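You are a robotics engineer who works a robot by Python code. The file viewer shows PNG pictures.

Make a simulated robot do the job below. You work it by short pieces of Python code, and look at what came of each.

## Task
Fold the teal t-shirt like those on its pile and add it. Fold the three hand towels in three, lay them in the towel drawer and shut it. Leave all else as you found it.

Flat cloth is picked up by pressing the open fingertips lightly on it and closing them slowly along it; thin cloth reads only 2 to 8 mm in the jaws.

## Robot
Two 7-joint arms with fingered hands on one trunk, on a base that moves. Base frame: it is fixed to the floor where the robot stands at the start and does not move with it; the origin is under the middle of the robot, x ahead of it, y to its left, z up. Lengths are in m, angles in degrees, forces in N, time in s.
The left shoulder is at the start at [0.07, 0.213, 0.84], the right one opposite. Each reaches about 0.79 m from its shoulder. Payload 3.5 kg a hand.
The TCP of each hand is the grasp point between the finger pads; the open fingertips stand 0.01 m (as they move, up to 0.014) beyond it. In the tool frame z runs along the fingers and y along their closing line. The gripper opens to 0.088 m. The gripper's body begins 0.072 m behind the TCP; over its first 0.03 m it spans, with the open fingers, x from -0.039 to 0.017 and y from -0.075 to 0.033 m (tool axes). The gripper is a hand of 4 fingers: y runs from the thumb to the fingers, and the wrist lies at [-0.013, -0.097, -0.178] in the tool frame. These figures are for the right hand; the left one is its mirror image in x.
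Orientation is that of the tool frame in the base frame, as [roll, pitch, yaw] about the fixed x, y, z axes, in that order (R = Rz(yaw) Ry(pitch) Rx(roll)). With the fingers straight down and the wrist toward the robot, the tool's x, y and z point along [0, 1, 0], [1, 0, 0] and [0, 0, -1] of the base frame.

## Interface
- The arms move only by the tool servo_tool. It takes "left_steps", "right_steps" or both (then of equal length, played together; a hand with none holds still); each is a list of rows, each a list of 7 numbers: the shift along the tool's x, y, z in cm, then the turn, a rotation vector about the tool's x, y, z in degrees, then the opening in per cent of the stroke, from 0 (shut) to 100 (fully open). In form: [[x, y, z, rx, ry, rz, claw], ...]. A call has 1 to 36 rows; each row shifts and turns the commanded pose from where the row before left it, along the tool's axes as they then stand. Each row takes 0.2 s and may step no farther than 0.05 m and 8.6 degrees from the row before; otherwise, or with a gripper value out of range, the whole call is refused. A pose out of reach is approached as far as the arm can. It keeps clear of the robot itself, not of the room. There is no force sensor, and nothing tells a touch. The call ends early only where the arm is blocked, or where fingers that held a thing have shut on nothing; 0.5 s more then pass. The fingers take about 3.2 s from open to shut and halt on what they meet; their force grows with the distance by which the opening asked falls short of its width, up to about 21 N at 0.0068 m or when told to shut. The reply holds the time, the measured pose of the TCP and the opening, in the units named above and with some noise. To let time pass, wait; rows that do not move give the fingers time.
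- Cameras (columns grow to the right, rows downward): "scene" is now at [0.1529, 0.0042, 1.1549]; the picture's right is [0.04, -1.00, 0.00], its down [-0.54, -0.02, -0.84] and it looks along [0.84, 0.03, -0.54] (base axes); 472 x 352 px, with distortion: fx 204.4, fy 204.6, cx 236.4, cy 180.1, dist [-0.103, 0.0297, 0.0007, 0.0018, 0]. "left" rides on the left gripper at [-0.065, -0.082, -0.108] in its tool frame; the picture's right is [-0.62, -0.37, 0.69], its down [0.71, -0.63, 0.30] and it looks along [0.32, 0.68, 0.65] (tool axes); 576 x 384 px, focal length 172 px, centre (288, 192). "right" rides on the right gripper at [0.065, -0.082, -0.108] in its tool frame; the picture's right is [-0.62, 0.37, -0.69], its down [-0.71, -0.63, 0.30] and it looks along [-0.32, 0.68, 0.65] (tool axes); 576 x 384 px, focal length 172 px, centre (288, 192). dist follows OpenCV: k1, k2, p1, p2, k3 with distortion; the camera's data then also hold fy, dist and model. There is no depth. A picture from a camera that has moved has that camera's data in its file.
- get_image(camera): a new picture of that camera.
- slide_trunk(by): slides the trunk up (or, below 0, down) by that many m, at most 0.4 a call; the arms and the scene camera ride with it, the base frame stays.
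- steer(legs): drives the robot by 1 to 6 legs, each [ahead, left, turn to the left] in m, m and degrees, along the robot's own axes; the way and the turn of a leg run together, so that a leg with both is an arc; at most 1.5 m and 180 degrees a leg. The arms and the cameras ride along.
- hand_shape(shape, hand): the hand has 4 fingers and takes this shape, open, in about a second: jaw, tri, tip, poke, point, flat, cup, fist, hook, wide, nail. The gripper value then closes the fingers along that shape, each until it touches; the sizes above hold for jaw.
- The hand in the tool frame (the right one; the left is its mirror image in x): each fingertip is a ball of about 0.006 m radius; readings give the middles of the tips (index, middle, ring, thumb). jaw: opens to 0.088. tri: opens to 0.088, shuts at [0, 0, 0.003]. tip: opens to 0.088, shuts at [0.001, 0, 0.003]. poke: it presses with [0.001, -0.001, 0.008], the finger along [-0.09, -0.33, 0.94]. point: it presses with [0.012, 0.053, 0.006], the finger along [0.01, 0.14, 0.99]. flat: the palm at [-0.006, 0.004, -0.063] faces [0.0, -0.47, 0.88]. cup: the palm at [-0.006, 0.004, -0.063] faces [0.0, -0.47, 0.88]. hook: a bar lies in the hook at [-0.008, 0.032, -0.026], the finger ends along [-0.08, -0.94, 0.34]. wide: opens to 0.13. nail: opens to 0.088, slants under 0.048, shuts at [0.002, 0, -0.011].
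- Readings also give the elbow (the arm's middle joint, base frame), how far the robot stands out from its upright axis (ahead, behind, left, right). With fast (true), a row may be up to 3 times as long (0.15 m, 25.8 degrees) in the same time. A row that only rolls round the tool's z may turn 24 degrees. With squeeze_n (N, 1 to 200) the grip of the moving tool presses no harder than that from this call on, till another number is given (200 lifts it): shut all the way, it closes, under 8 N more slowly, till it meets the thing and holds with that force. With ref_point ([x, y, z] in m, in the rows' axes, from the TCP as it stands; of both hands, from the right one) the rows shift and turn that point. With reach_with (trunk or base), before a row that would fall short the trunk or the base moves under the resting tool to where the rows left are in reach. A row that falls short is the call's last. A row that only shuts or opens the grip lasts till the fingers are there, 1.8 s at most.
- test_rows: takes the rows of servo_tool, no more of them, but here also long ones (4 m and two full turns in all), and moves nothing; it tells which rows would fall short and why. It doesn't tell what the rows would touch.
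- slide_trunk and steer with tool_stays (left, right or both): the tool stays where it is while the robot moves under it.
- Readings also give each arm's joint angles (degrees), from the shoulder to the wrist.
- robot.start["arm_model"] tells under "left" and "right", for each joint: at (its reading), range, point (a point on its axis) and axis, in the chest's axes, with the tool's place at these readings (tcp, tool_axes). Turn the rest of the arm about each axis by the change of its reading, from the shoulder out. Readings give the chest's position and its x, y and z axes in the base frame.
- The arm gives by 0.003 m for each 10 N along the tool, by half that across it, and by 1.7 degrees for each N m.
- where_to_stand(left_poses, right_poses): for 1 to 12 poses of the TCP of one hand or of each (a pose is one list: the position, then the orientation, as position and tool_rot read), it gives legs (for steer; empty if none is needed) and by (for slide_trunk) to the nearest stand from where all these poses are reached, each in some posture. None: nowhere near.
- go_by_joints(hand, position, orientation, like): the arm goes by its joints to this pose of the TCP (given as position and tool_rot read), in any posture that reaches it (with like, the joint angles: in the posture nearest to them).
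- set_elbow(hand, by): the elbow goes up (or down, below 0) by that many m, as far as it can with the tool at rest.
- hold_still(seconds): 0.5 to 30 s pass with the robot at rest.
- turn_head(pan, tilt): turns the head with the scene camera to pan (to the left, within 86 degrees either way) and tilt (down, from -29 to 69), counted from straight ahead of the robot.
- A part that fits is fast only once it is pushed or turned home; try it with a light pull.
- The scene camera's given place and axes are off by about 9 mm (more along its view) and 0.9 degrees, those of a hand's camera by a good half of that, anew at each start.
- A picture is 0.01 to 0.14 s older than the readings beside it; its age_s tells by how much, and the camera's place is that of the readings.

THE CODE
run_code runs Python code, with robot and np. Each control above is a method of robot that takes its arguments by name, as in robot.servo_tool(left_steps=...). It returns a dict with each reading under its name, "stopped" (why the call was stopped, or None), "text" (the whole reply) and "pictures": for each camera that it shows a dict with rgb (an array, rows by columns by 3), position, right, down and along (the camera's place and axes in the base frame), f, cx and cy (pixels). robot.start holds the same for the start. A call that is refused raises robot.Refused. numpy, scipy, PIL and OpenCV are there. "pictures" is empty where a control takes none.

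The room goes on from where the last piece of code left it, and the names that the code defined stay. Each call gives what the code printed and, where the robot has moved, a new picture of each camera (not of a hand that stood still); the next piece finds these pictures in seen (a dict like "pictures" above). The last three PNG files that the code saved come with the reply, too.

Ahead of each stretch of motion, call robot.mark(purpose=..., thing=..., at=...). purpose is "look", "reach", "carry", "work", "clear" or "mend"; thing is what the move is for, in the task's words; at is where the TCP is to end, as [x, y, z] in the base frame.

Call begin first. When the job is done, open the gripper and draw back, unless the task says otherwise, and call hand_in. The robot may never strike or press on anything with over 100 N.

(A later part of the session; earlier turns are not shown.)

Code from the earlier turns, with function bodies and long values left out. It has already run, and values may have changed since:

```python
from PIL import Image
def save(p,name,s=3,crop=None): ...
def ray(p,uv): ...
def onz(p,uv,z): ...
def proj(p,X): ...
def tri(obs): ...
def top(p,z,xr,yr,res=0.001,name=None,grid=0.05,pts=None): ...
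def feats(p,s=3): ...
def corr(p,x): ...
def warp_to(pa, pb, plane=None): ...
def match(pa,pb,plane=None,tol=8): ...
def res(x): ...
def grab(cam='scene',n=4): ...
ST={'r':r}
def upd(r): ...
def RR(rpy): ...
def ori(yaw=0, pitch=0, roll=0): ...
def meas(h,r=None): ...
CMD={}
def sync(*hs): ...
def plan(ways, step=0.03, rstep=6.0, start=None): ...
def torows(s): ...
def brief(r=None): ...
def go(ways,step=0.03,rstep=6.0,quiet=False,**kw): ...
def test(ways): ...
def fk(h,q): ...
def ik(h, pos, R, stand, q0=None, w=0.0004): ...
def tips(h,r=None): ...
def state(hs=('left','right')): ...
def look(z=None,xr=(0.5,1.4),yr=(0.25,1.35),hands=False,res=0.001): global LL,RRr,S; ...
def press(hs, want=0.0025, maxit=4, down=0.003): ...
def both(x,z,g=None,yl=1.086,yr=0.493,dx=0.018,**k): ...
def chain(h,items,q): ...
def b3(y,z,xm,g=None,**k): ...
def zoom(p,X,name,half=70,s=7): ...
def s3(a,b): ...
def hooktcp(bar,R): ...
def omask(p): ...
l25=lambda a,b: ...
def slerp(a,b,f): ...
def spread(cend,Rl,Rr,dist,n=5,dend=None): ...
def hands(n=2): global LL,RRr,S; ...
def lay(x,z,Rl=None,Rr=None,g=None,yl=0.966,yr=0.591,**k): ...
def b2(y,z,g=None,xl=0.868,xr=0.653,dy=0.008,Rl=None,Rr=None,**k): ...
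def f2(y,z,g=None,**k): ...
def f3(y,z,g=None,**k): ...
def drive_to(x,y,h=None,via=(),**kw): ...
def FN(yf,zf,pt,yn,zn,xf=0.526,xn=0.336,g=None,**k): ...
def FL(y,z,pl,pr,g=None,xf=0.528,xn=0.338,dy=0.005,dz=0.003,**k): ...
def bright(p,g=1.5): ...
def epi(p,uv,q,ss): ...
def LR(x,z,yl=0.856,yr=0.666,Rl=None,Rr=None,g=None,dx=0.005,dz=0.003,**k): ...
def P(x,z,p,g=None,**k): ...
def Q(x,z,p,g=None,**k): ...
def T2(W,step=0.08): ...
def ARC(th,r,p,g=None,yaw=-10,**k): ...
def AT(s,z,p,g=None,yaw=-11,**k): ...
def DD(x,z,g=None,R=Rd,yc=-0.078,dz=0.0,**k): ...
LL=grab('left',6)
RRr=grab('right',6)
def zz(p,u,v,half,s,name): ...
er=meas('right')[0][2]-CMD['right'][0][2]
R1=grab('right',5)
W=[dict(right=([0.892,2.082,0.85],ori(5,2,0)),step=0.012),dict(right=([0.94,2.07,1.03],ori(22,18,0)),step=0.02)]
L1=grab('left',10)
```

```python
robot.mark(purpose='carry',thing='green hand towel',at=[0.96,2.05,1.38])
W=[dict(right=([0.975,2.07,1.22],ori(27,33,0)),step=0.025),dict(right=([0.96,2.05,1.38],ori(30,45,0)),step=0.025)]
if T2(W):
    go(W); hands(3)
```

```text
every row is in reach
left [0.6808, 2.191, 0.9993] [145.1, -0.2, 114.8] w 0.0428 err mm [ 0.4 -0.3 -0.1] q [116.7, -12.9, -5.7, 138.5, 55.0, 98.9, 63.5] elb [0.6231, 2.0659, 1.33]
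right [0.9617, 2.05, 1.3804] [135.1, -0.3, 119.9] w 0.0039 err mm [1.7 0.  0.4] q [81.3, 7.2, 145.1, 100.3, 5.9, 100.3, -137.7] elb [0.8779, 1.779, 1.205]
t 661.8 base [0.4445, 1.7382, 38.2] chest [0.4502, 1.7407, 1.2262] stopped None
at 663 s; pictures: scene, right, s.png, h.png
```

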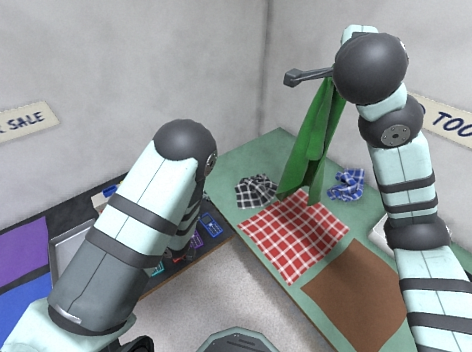

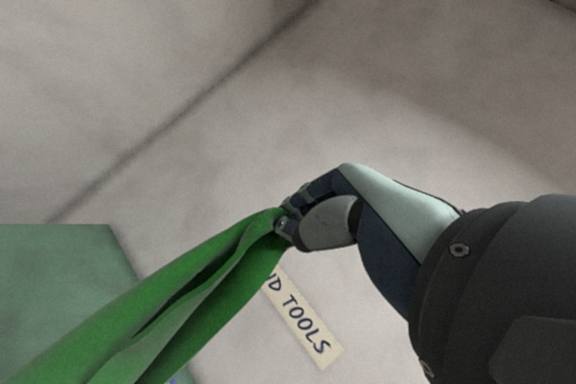

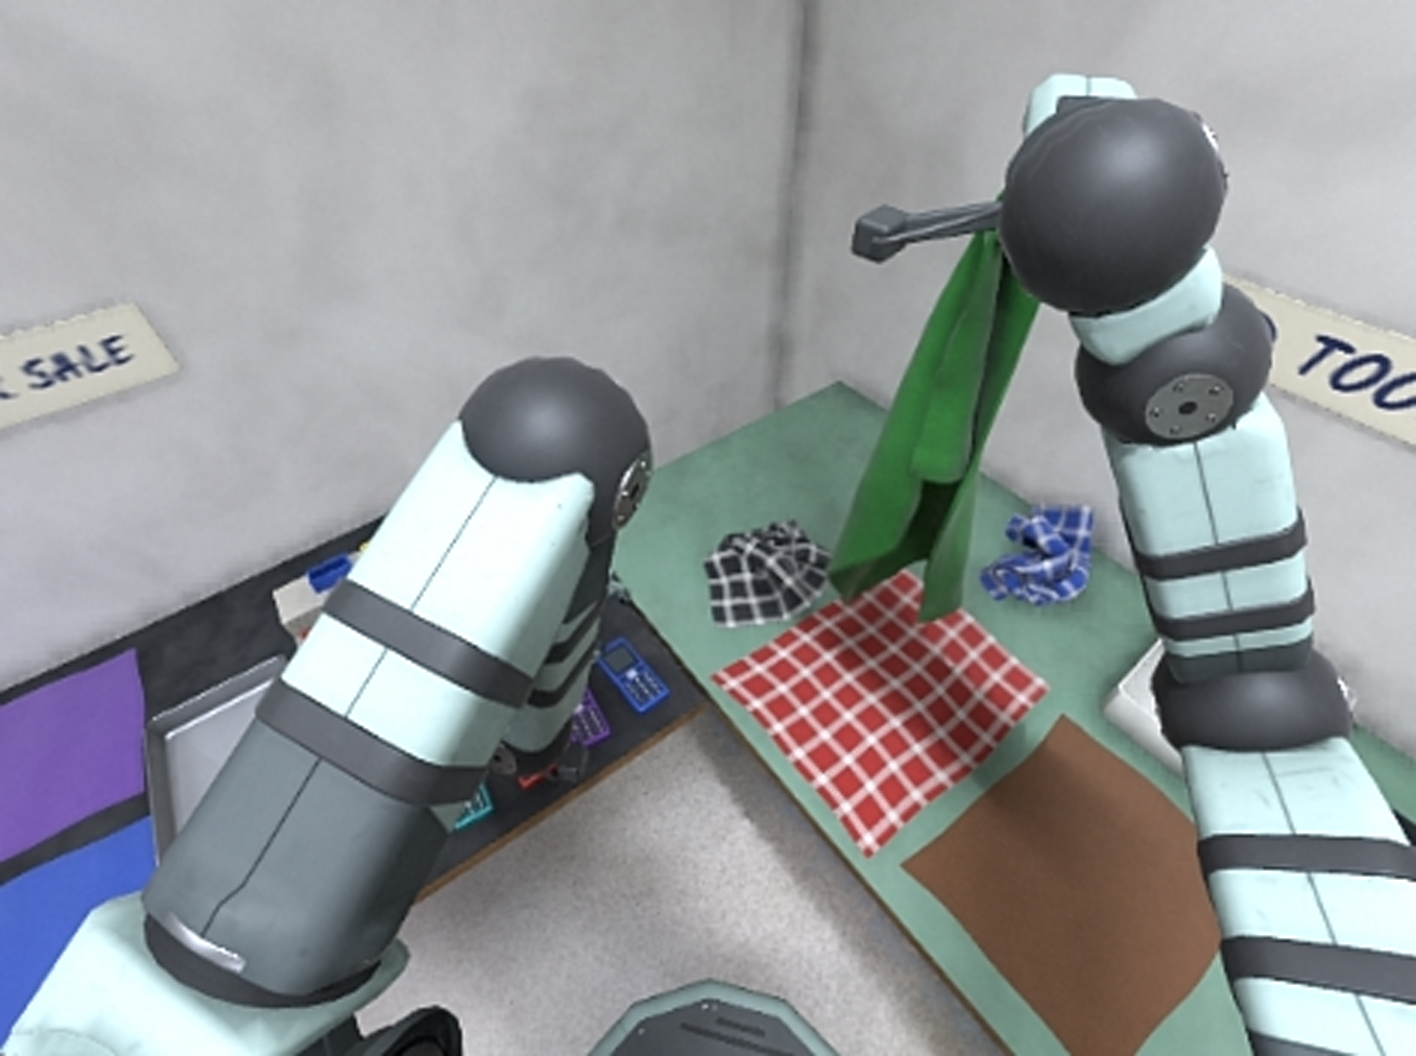

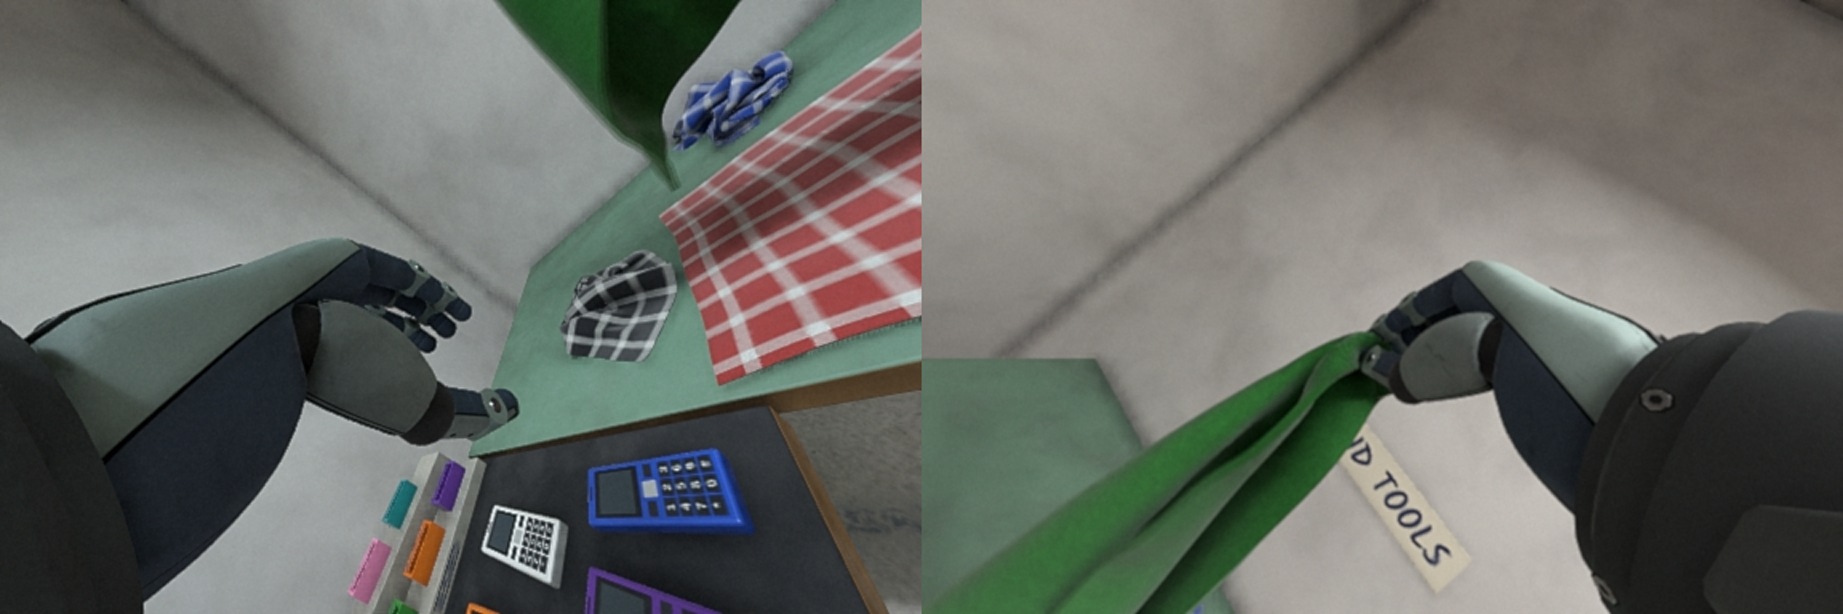

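```python
robot.mark(purpose='carry',thing='green hand towel',at=[0.88,0.67,1.38])
drive_to(0.285,0.76,-1.5,via=[(0.32,1.33,14)])
upd(robot.turn_head(pan=0,tilt=42)); sync()
hands(4)
```

```text
legs [[-0.294, -0.314, -24.2], [-0.097, -0.565, -15.5]]
left [0.7488, 0.9577, 0.9994] [145.1, -0.3, 74.5] w 0.0428 err mm [0. 0. 0.] q [116.7, -12.9, -5.7, 138.6, 55.0, 98.9, 63.4] elb [0.6239, 0.9, 1.33]
right [0.8717, 0.6687, 1.3804] [135.1, -0.3, 79.8] w 0.0034 err mm [0. 0. 0.] q [81.3, 7.2, 145.0, 100.5, 5.9, 100.3, -137.7] elb [0.6339, 0.5159, 1.205]
t 669.0 base [0.2754, 0.7659, -2.3] chest [0.2822, 0.763, 1.2261] stopped None
at 671 s; pictures: scene, right, left, s.png, h.png
```

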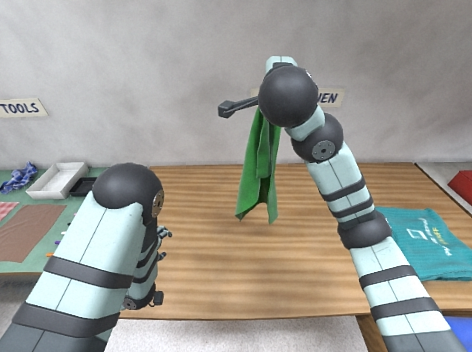

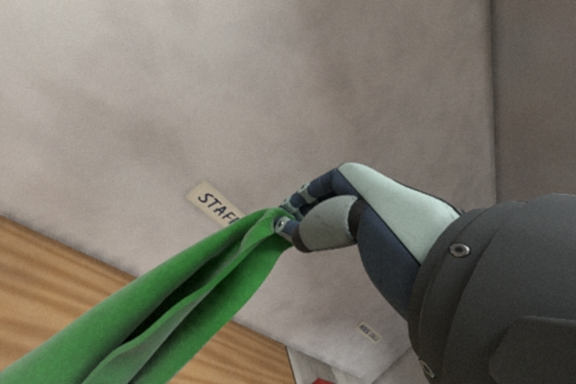

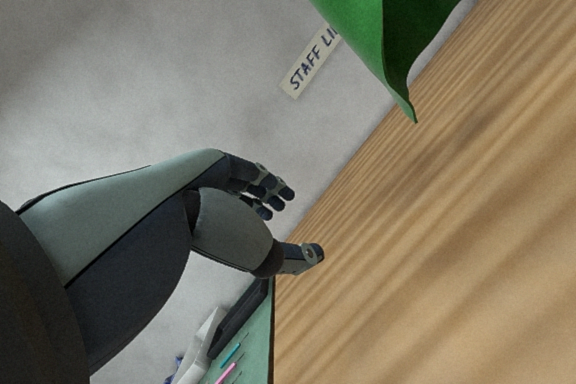

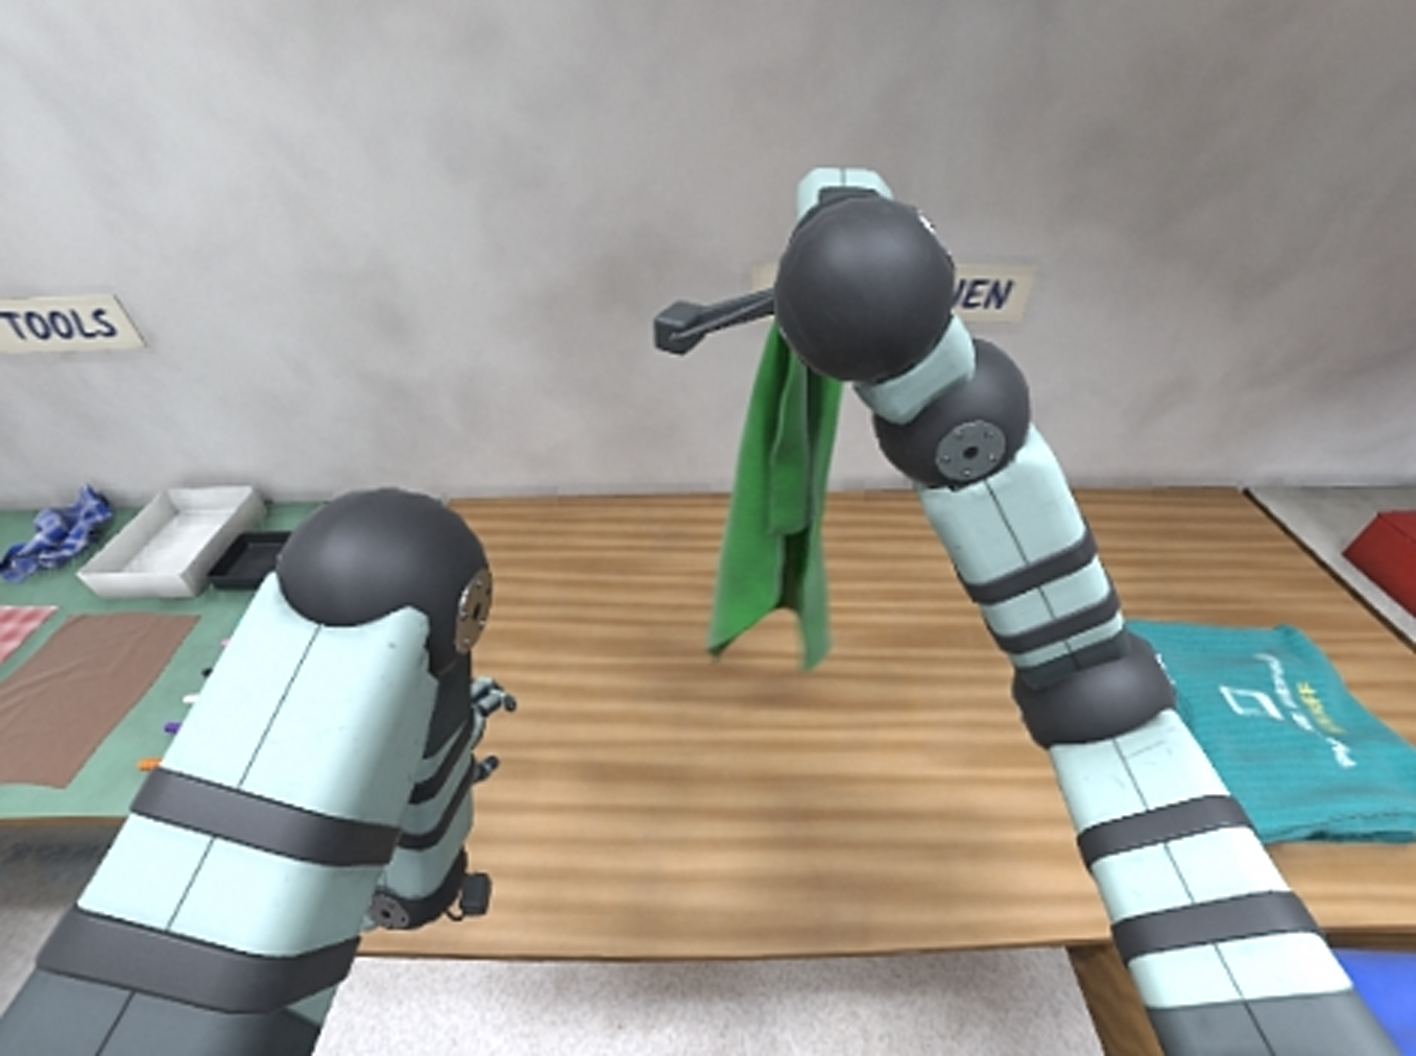

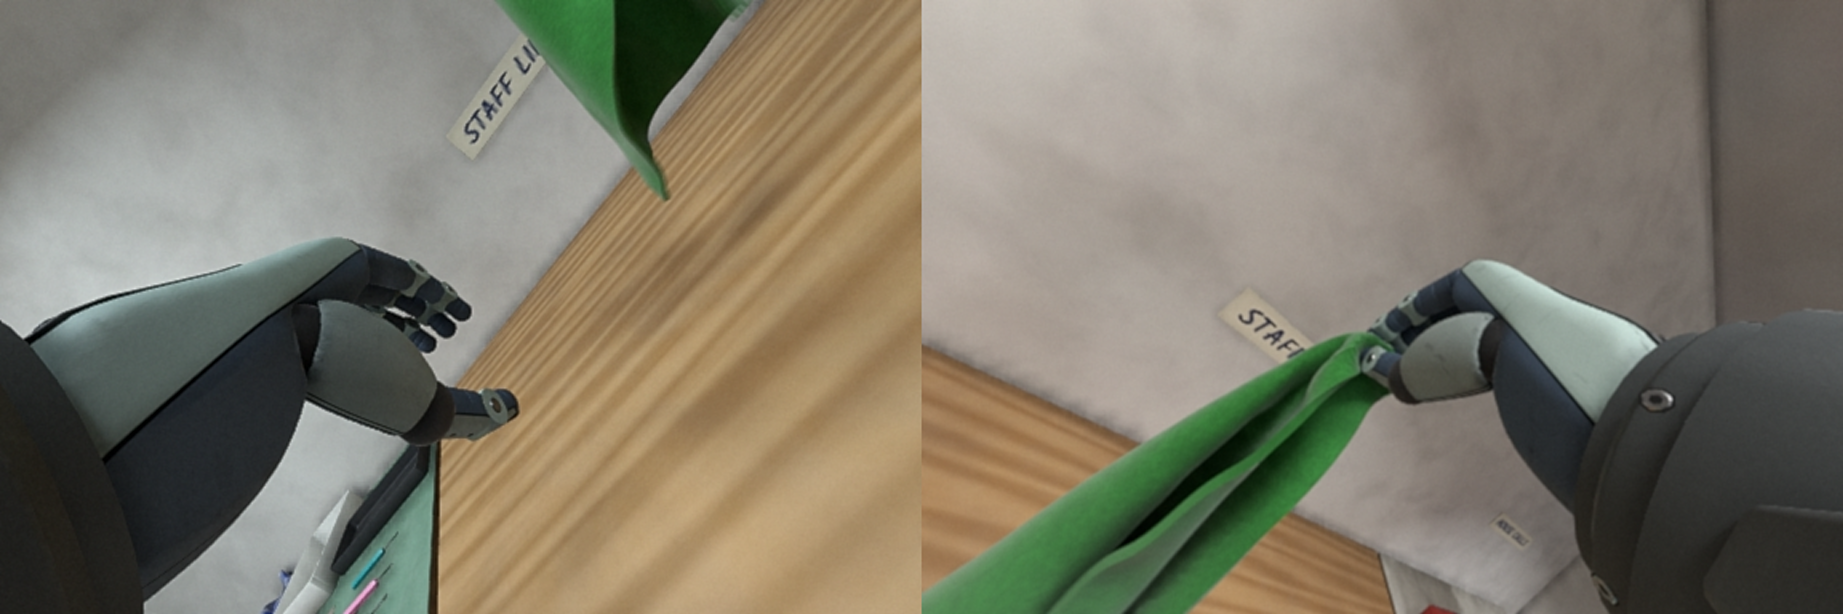

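```python
S=grab(n=8); R1=grab('right',6)
zz(S,260,165,62,8,'a.png'); save(R1,'b.png',2)
stand=(0.2754,0.7659,-2.3,1.2261)
for p,R in [([0.82,0.85,1.18],ori(0,0,-62)),([0.82,0.85,1.18],ori(-20,0,-62)),([0.82,0.85,1.18],ori(20,0,-62)),([0.83,0.72,1.15],ori(0,0,-62)),([0.83,0.72,1.15],ori(20,0,-62))]:
    print(ik('left',p,R,stand,q0=[80,40,80,100,0,20,-60]))
for xx in (0.80,0.83,0.86):
    o=np.array(S['position']); d=onz(S,(263,178),0.8)[0]-o; t=(xx-o[0])/d[0]; print(np.round(o+d*t,3))
```

```text
a.png origin 198 103 scale 8
(array([ 98.,  63.,  92., 112.,  29.,  -1., -11.]), 0.0, array([0.52, 1.22, 1.25]))
(array([ 98.,  57.,  90.,  94.,  29., -29., -25.]), 0.0, array([0.55, 1.2 , 1.25]))
(array([101.,  61.,  91., 124.,  38.,  27.,   8.]), 0.0, array([0.53, 1.21, 1.26]))
(array([ 92.,  41.,  92., 107.,  27.,  16.,  -8.]), 0.0, array([0.6 , 1.14, 1.24]))
(array([ 92.,  35.,  97., 115.,  44.,  45.,  14.]), 0.0, array([0.62, 1.11, 1.24]))
[0.8   0.681 1.193]
[0.83  0.675 1.166]
[0.86  0.669 1.139]
at 674 s; pictures: a.png, b.png
```

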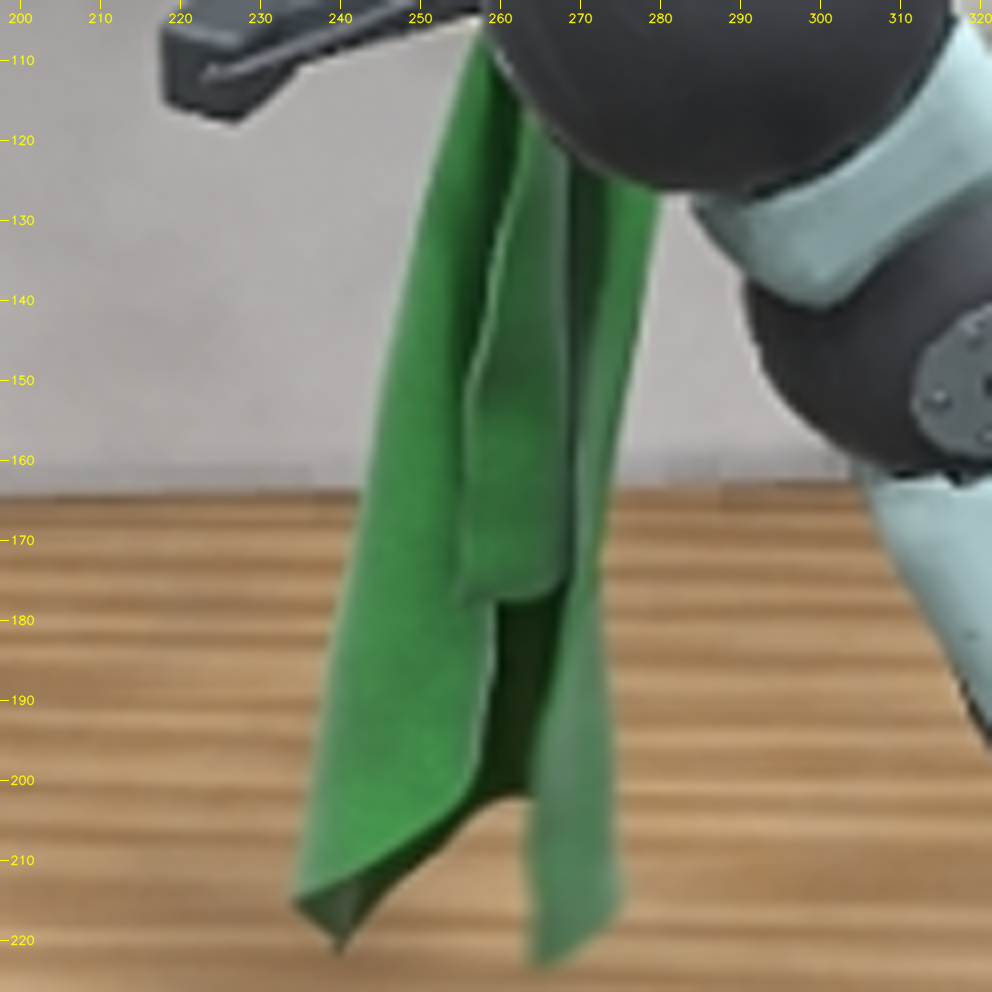

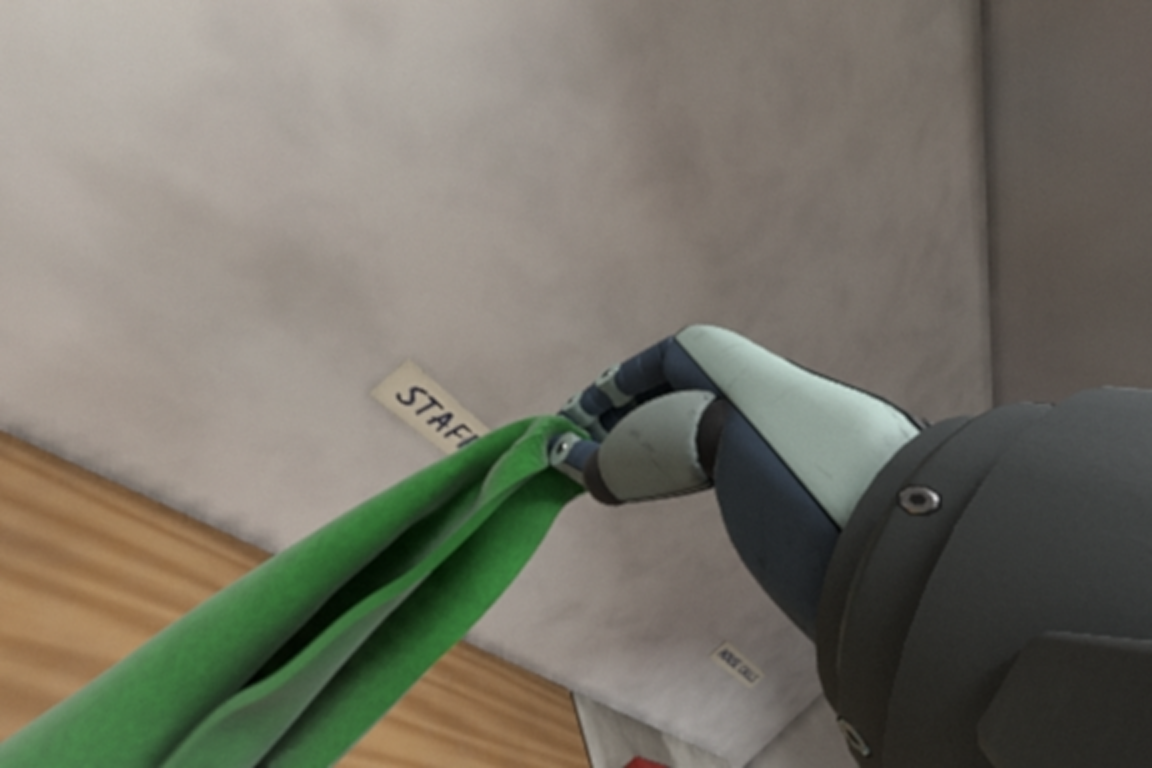

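```python
robot.mark(purpose='reach',thing='green hand towel',at=[0.84,0.70,1.16])
Rl0=ori(0,0,-70)
try:
    r=upd(robot.go_by_joints(hand='left',position=[0.825,0.82,1.17],orientation=Rl0.as_euler('xyz',degrees=True).tolist(),like=[95,58,92,110,29,0,-11])); sync(); brief()
except robot.Refused as ex: print(ex)
hands(5); save(LL,'a.png',2.5)
```

```text
left [0.8248, 0.8197, 1.1693] [-179.7, 69.9, 90.2] w 0.0428 err mm [0. 0. 0.] q [93.2, 61.1, 89.2, 114.0, 17.3, 2.9, -9.4] elb [0.5331, 1.2112, 1.235]
right [0.8719, 0.6708, 1.3805] [135.0, -0.2, 79.8] w 0.0034 err mm [0. 0. 0.] q [81.3, 7.2, 145.0, 100.5, 5.9, 100.3, -137.8] elb [0.6339, 0.5159, 1.205]
t 677.9 base [0.2754, 0.7658, -2.3] chest [0.2824, 0.7645, 1.2258] stopped None
at 678 s; pictures: scene, left, s.png, h.png, a.png
```

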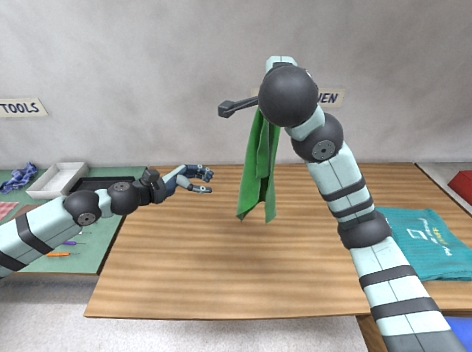

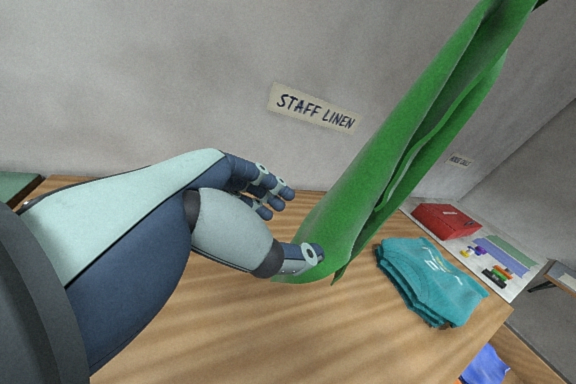

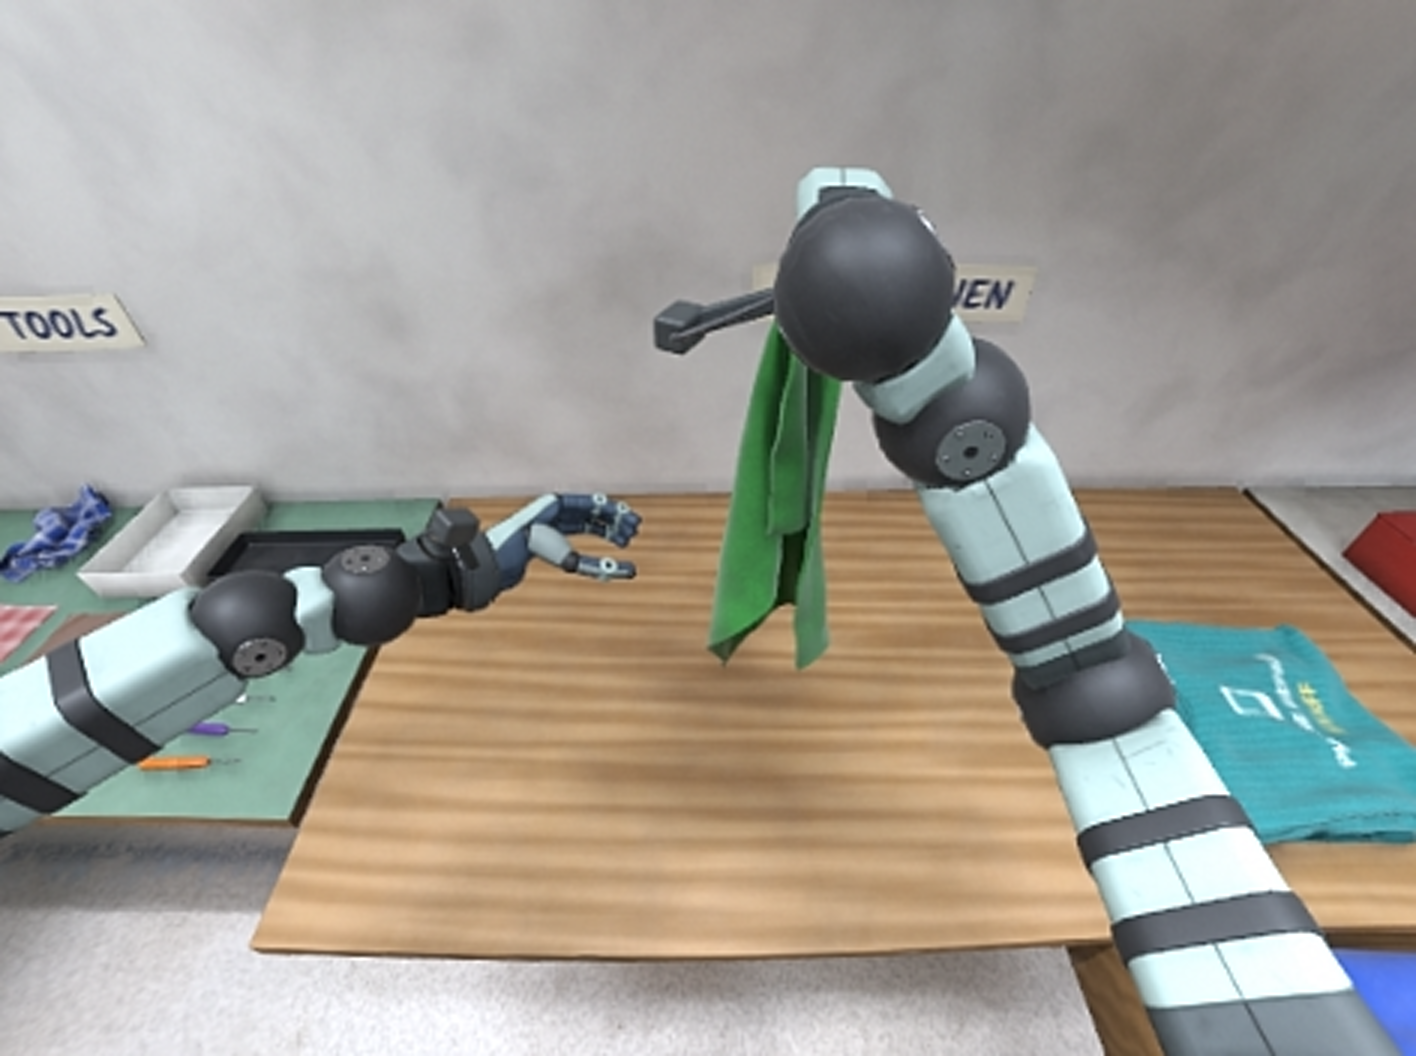

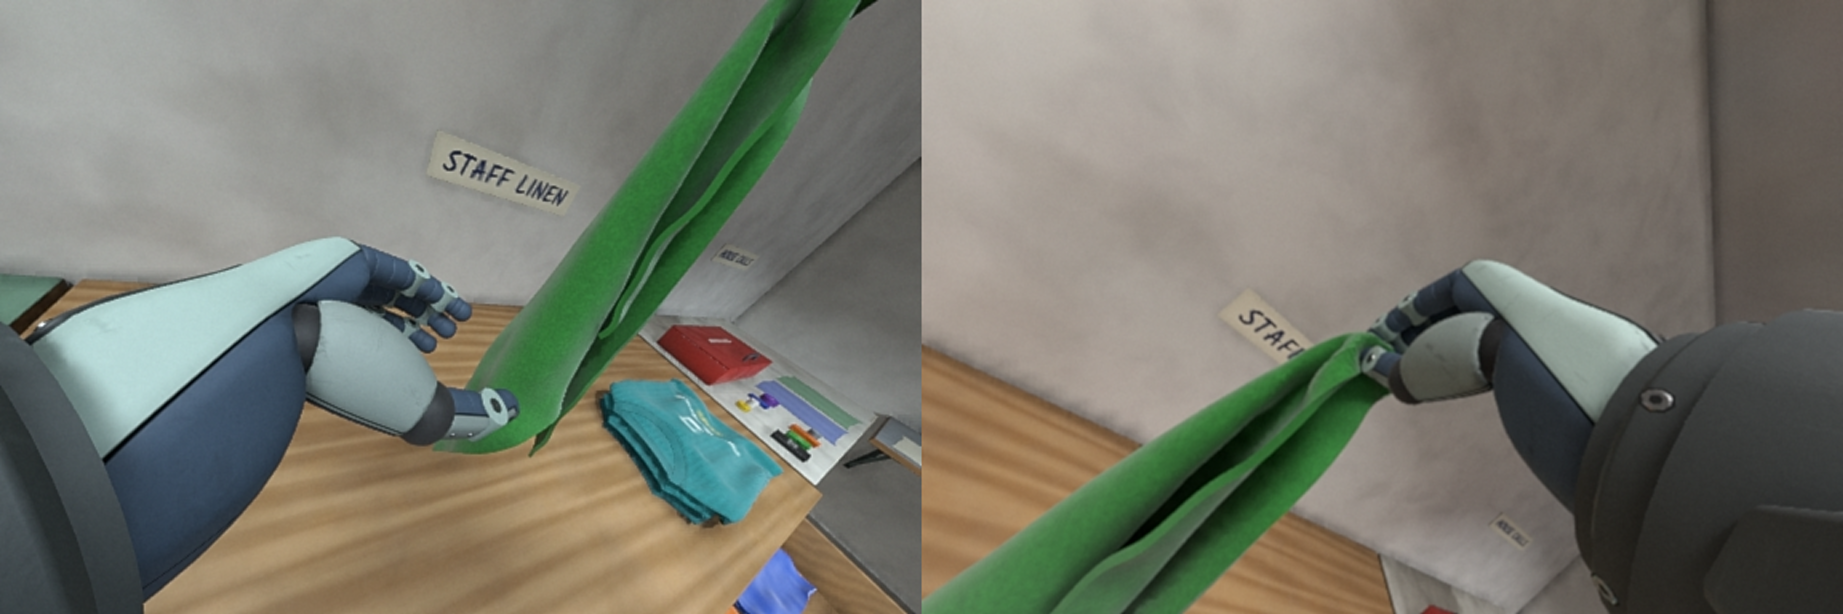

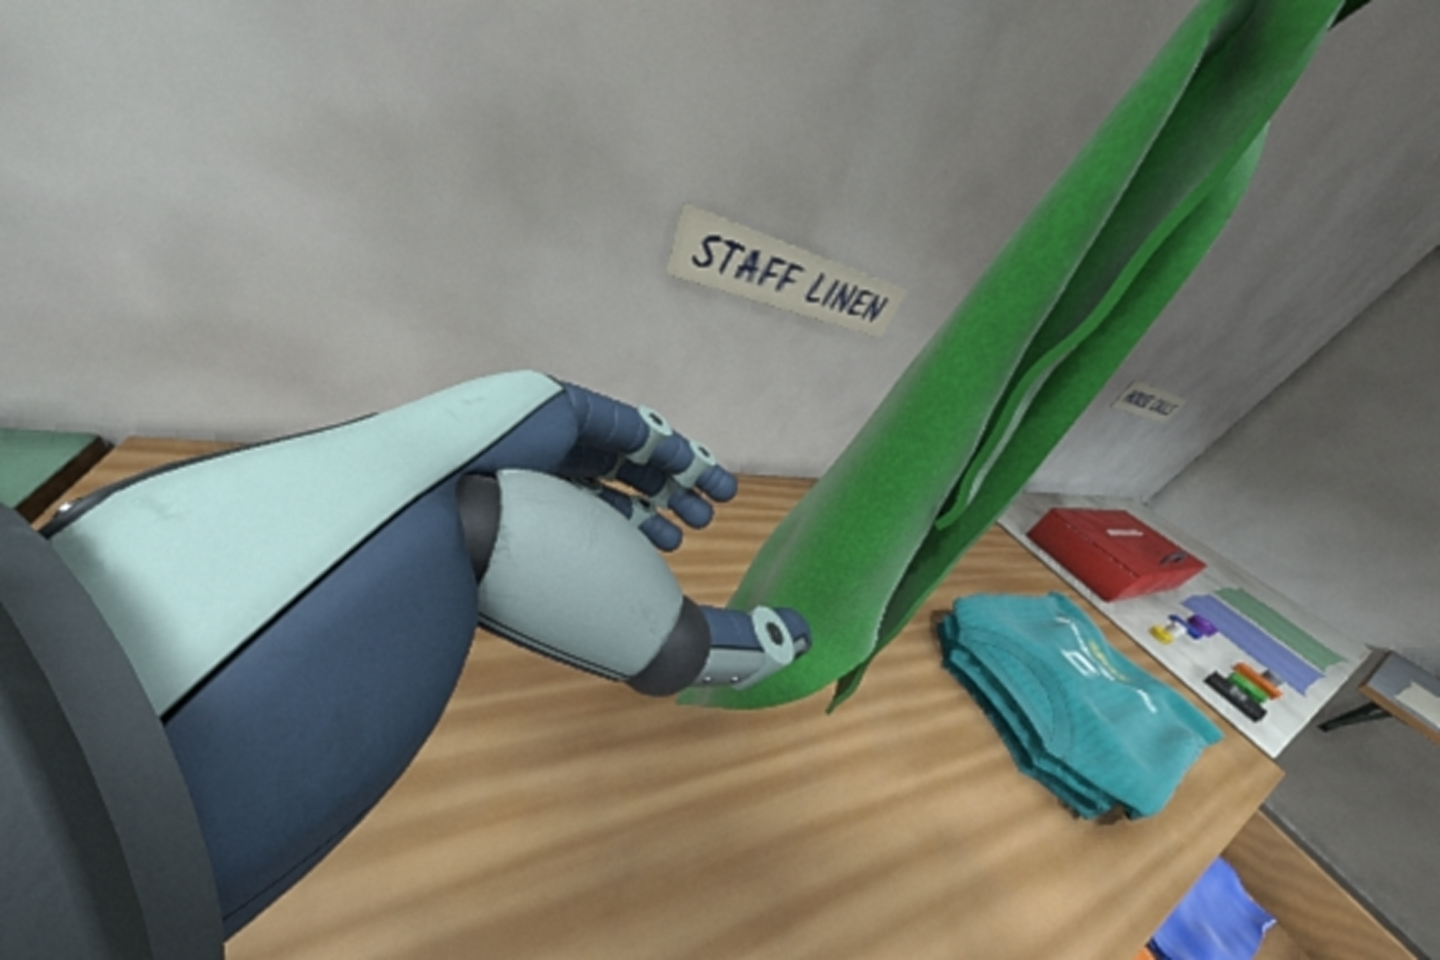

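```python
LL=grab('left',6); S=grab(n=6)
zz(LL,400,175,60,9,'a.png'); zz(S,260,165,42,12,'b.png')
C=tri([(LL,(376,209)),(S,(255,177.5))]); print(C)
for uv in [(385,200),(392,178),(405,153),(430,133)]:
    P_=np.array([onz(LL,uv,z)[0] for z in np.linspace(1.12,1.235,8)]); print(uv,np.round(proj(S,P_),1).tolist())
```

```text
a.png origin 340 115 scale 9
b.png origin 218 123 scale 12
(array([0.8324, 0.6972, 1.1731]), [0.0048, 0.0048])
(385, 200) [[312.2, 167.9], [301.5, 168.1], [289.6, 168.4], [276.5, 168.8], [261.9, 169.2], [245.7, 169.6], [227.7, 170.2], [207.6, 170.8]]
(392, 178) [[352.2, 146.7], [340.7, 148.1], [327.6, 149.7], [312.7, 151.6], [295.7, 153.8], [276.0, 156.4], [253.3, 159.4], [226.8, 163.0]]
(405, 153) [[443.4, 103.6], [431.8, 106.4], [418.3, 109.5], [402.6, 113.2], [383.6, 117.6], [360.1, 123.1], [329.8, 130.1], [289.7, 139.7]]
(430, 133) [[-1000.0, -1000.0], [-1000.0, -1000.0], [-1000.0, -1000.0], [-1000.0, -1000.0], [-1000.0, -1000.0], [-1000.0, -1000.0], [-1000.0, -1000.0], [-1000.0, -1000.0]]
at 678 s; pictures: a.png, b.png
```

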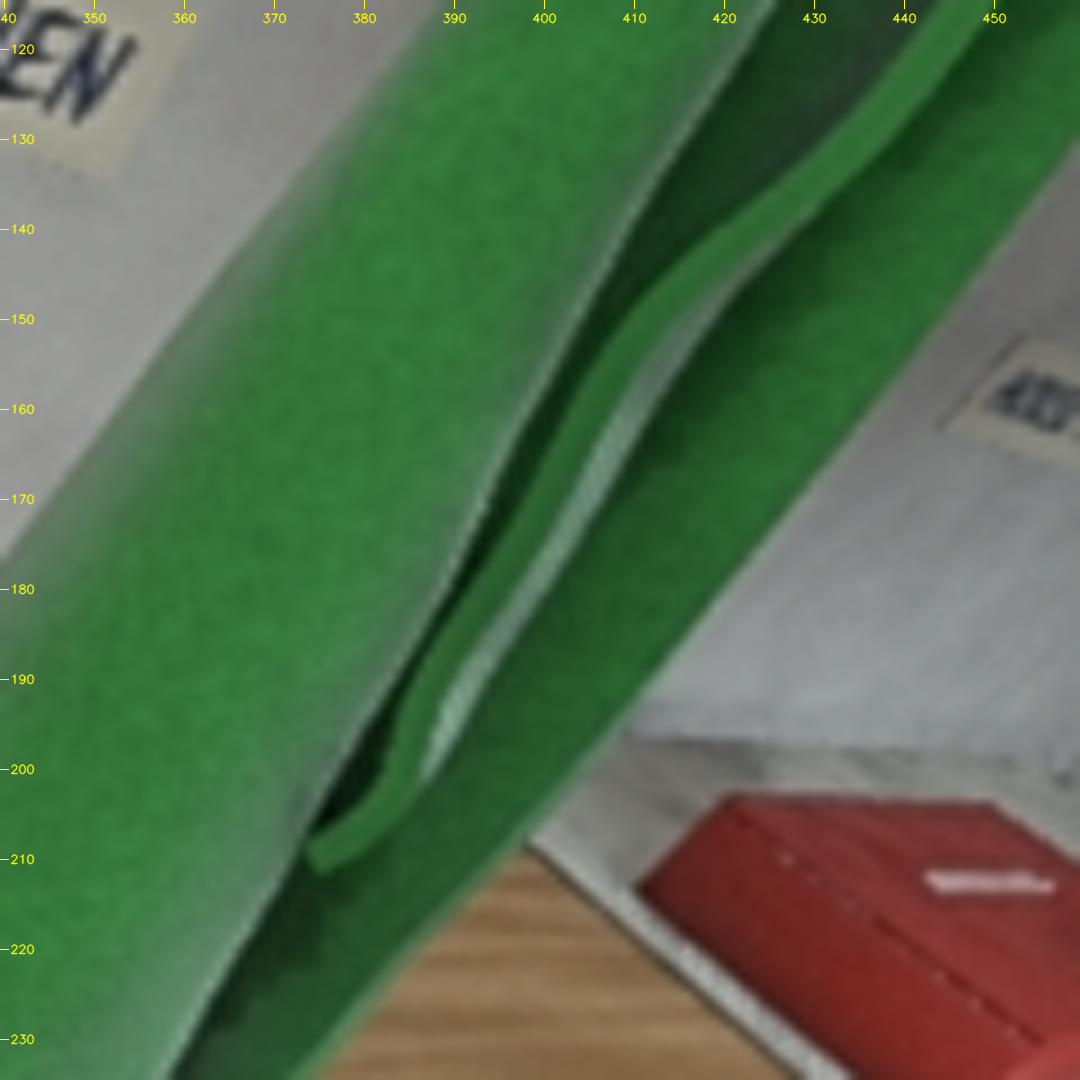

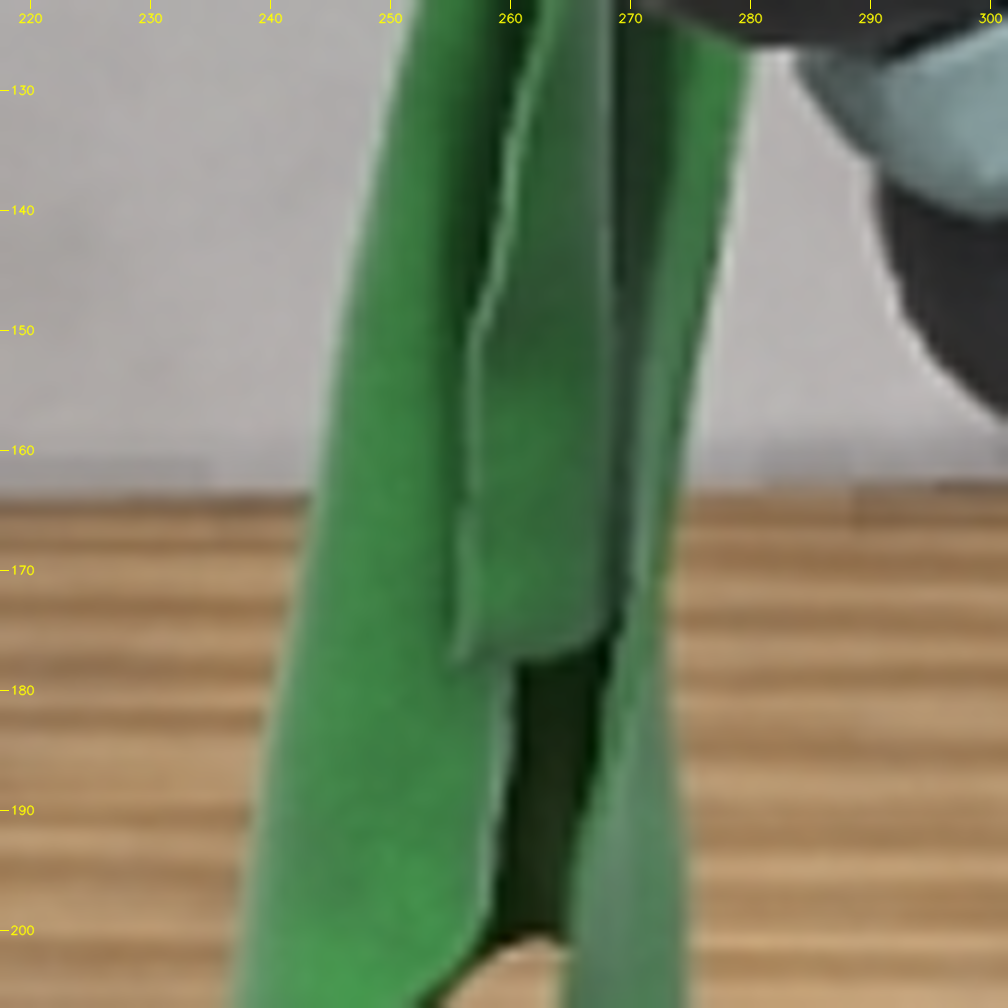

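```python
R1=grab('right',6)
def match(p,uv,q,poly,ss=np.linspace(0.15,0.4,251)):
    d=ray(p,uv)[0]; o=np.array(p['position']); X=o+ss[:,None]*d; u=proj(q,X)
    poly=np.array(poly,float); pp=np.concatenate([np.linspace(a,b,30) for a,b in zip(poly[:-1],poly[1:])])
    dd=np.linalg.norm(u[:,None]-pp[None],axis=2).min(1); i=dd.argmin(); return X[i],dd[i]
edgeS=[(255.5,177.5),(256.3,170),(256.8,160),(257.2,151),(259,144),(260.5,135),(263,124)]
E=[]
for uv in [(375,210),(384,200),(390,186),(400,168),(408,152),(428,136),(445,118)]:
    X,d=match(LL,uv,S,edgeS); E.append(X); print(uv,X.round(3),round(d,1),proj(R1,X).round(0))
lobeS=[(259.5,180),(259,190),(258,199)]
for uv in [(370,213),(360,232),(352,250)]:
    X,d=match(LL,uv,S,lobeS); print('lobe',uv,X.round(3),round(d,1))
lobeL=[(238,195),(240.5,180),(244,160),(249,135)]
for uv in [(345,170),(365,143),(390,113)]:
    X,d=match(LL,uv,S,lobeL); print('lobeleft',uv,X.round(3),round(d,1))
print(np.round(ST['r']['left_fingertips'],4))
zz(R1,140,300,84,6,'a.png');
```

```text
(375, 210) [0.837 0.694 1.174] 0.1 [[ 17. 464.]]
(384, 200) [0.837 0.694 1.191] 0.1 [[ 39. 445.]]
(390, 186) [0.842 0.693 1.208] 0.1 [[ 70. 411.]]
(400, 168) [0.847 0.694 1.23 ] 0.1 [[102. 378.]]
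(408, 152) [0.852 0.691 1.247] 0.1 [[131. 350.]]
(428, 136) [0.847 0.689 1.269] 0.2 [[154. 338.]]
(445, 118) [0.846 0.688 1.288] 0.2 [[176. 321.]]
lobe (370, 213) [0.845 0.683 1.16 ] 3.8
lobe (360, 232) [0.838 0.683 1.128] 0.2
lobe (352, 250) [0.829 0.684 1.098] 0.1
lobeleft (345, 170) [0.89  0.72  1.196] 0.1
lobeleft (365, 143) [0.891 0.714 1.236] 0.4
lobeleft (390, 113) [0.883 0.715 1.274] 3.8
[[-0.0048  0.0266  0.0026]
 [ 0.0083  0.0272  0.0027]
 [ 0.0236  0.0282  0.    ]
 [ 0.001  -0.029   0.0026]]
a.png origin 56 216 scale 6
at 678 s; pictures: a.png
```

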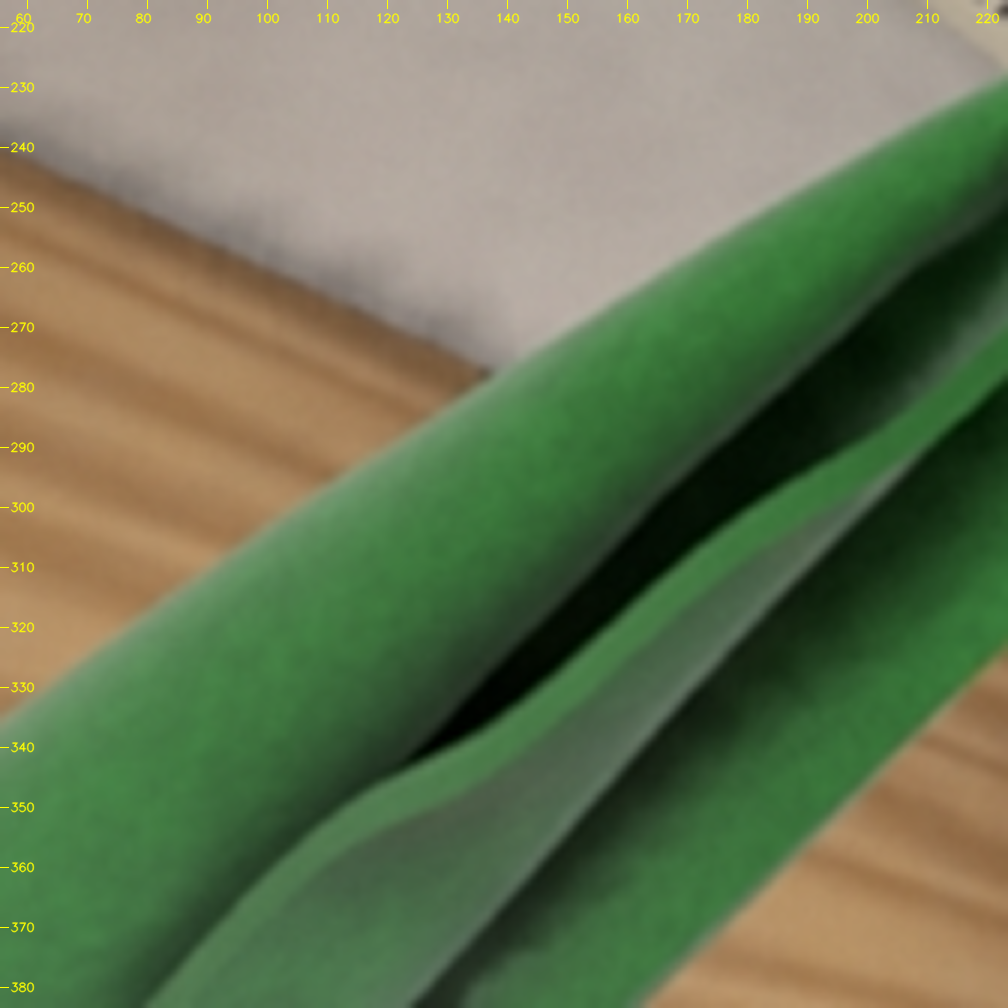

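```python
Rl1=ori(-25,0,-75)
av=Rl1.apply([0,0,1]); yv=Rl1.apply([0,1,0]); print(av.round(3),yv.round(3))
F=np.array([0.849,0.694,1.199]); T1=F-0.032*yv-0.003*av
W=[dict(left=(T1-0.06*av,Rl1,60),step=0.025),dict(left=(T1-0.022*av,Rl1,60),step=0.012)]
if T2(W+[dict(left=(T1+0.02*av,))]):
    go(W); LL=grab('left',5); S=grab(n=5); print(tips('left'))
    zz(LL,310,205,80,7,'a.png'); zz(S,250,165,42,12,'b.png')
```

```text
[-0.408 -0.875 -0.259] [ 0.906 -0.423  0.   ]
every row is in reach
left [0.8305, 0.7287, 1.2059] [180.0, 75.1, 65.1] w 0.0532 err mm [ 0.3 -0.7  0.4] q [94.5, 40.8, 89.6, 89.4, 14.1, -26.4, -11.5] elb [0.6041, 1.1349, 1.245]
right [0.8719, 0.6703, 1.3804] [135.0, -0.3, 79.8] w 0.0034 err mm [ 0.  -0.5 -0.1] q [81.3, 7.2, 145.1, 100.6, 5.9, 100.4, -137.8] elb [0.6339, 0.5159, 1.205]
t 680.3 base [0.2754, 0.7658, -2.3] chest [0.2829, 0.764, 1.2258] stopped None
[[0.8576 0.7113 1.2101]
 [0.8596 0.7153 1.1963]
 [0.8629 0.7205 1.1833]
 [0.7988 0.7403 1.2056]]
a.png origin 230 125 scale 7
b.png origin 208 123 scale 12
at 681 s; pictures: scene, left, a.png, b.png
```

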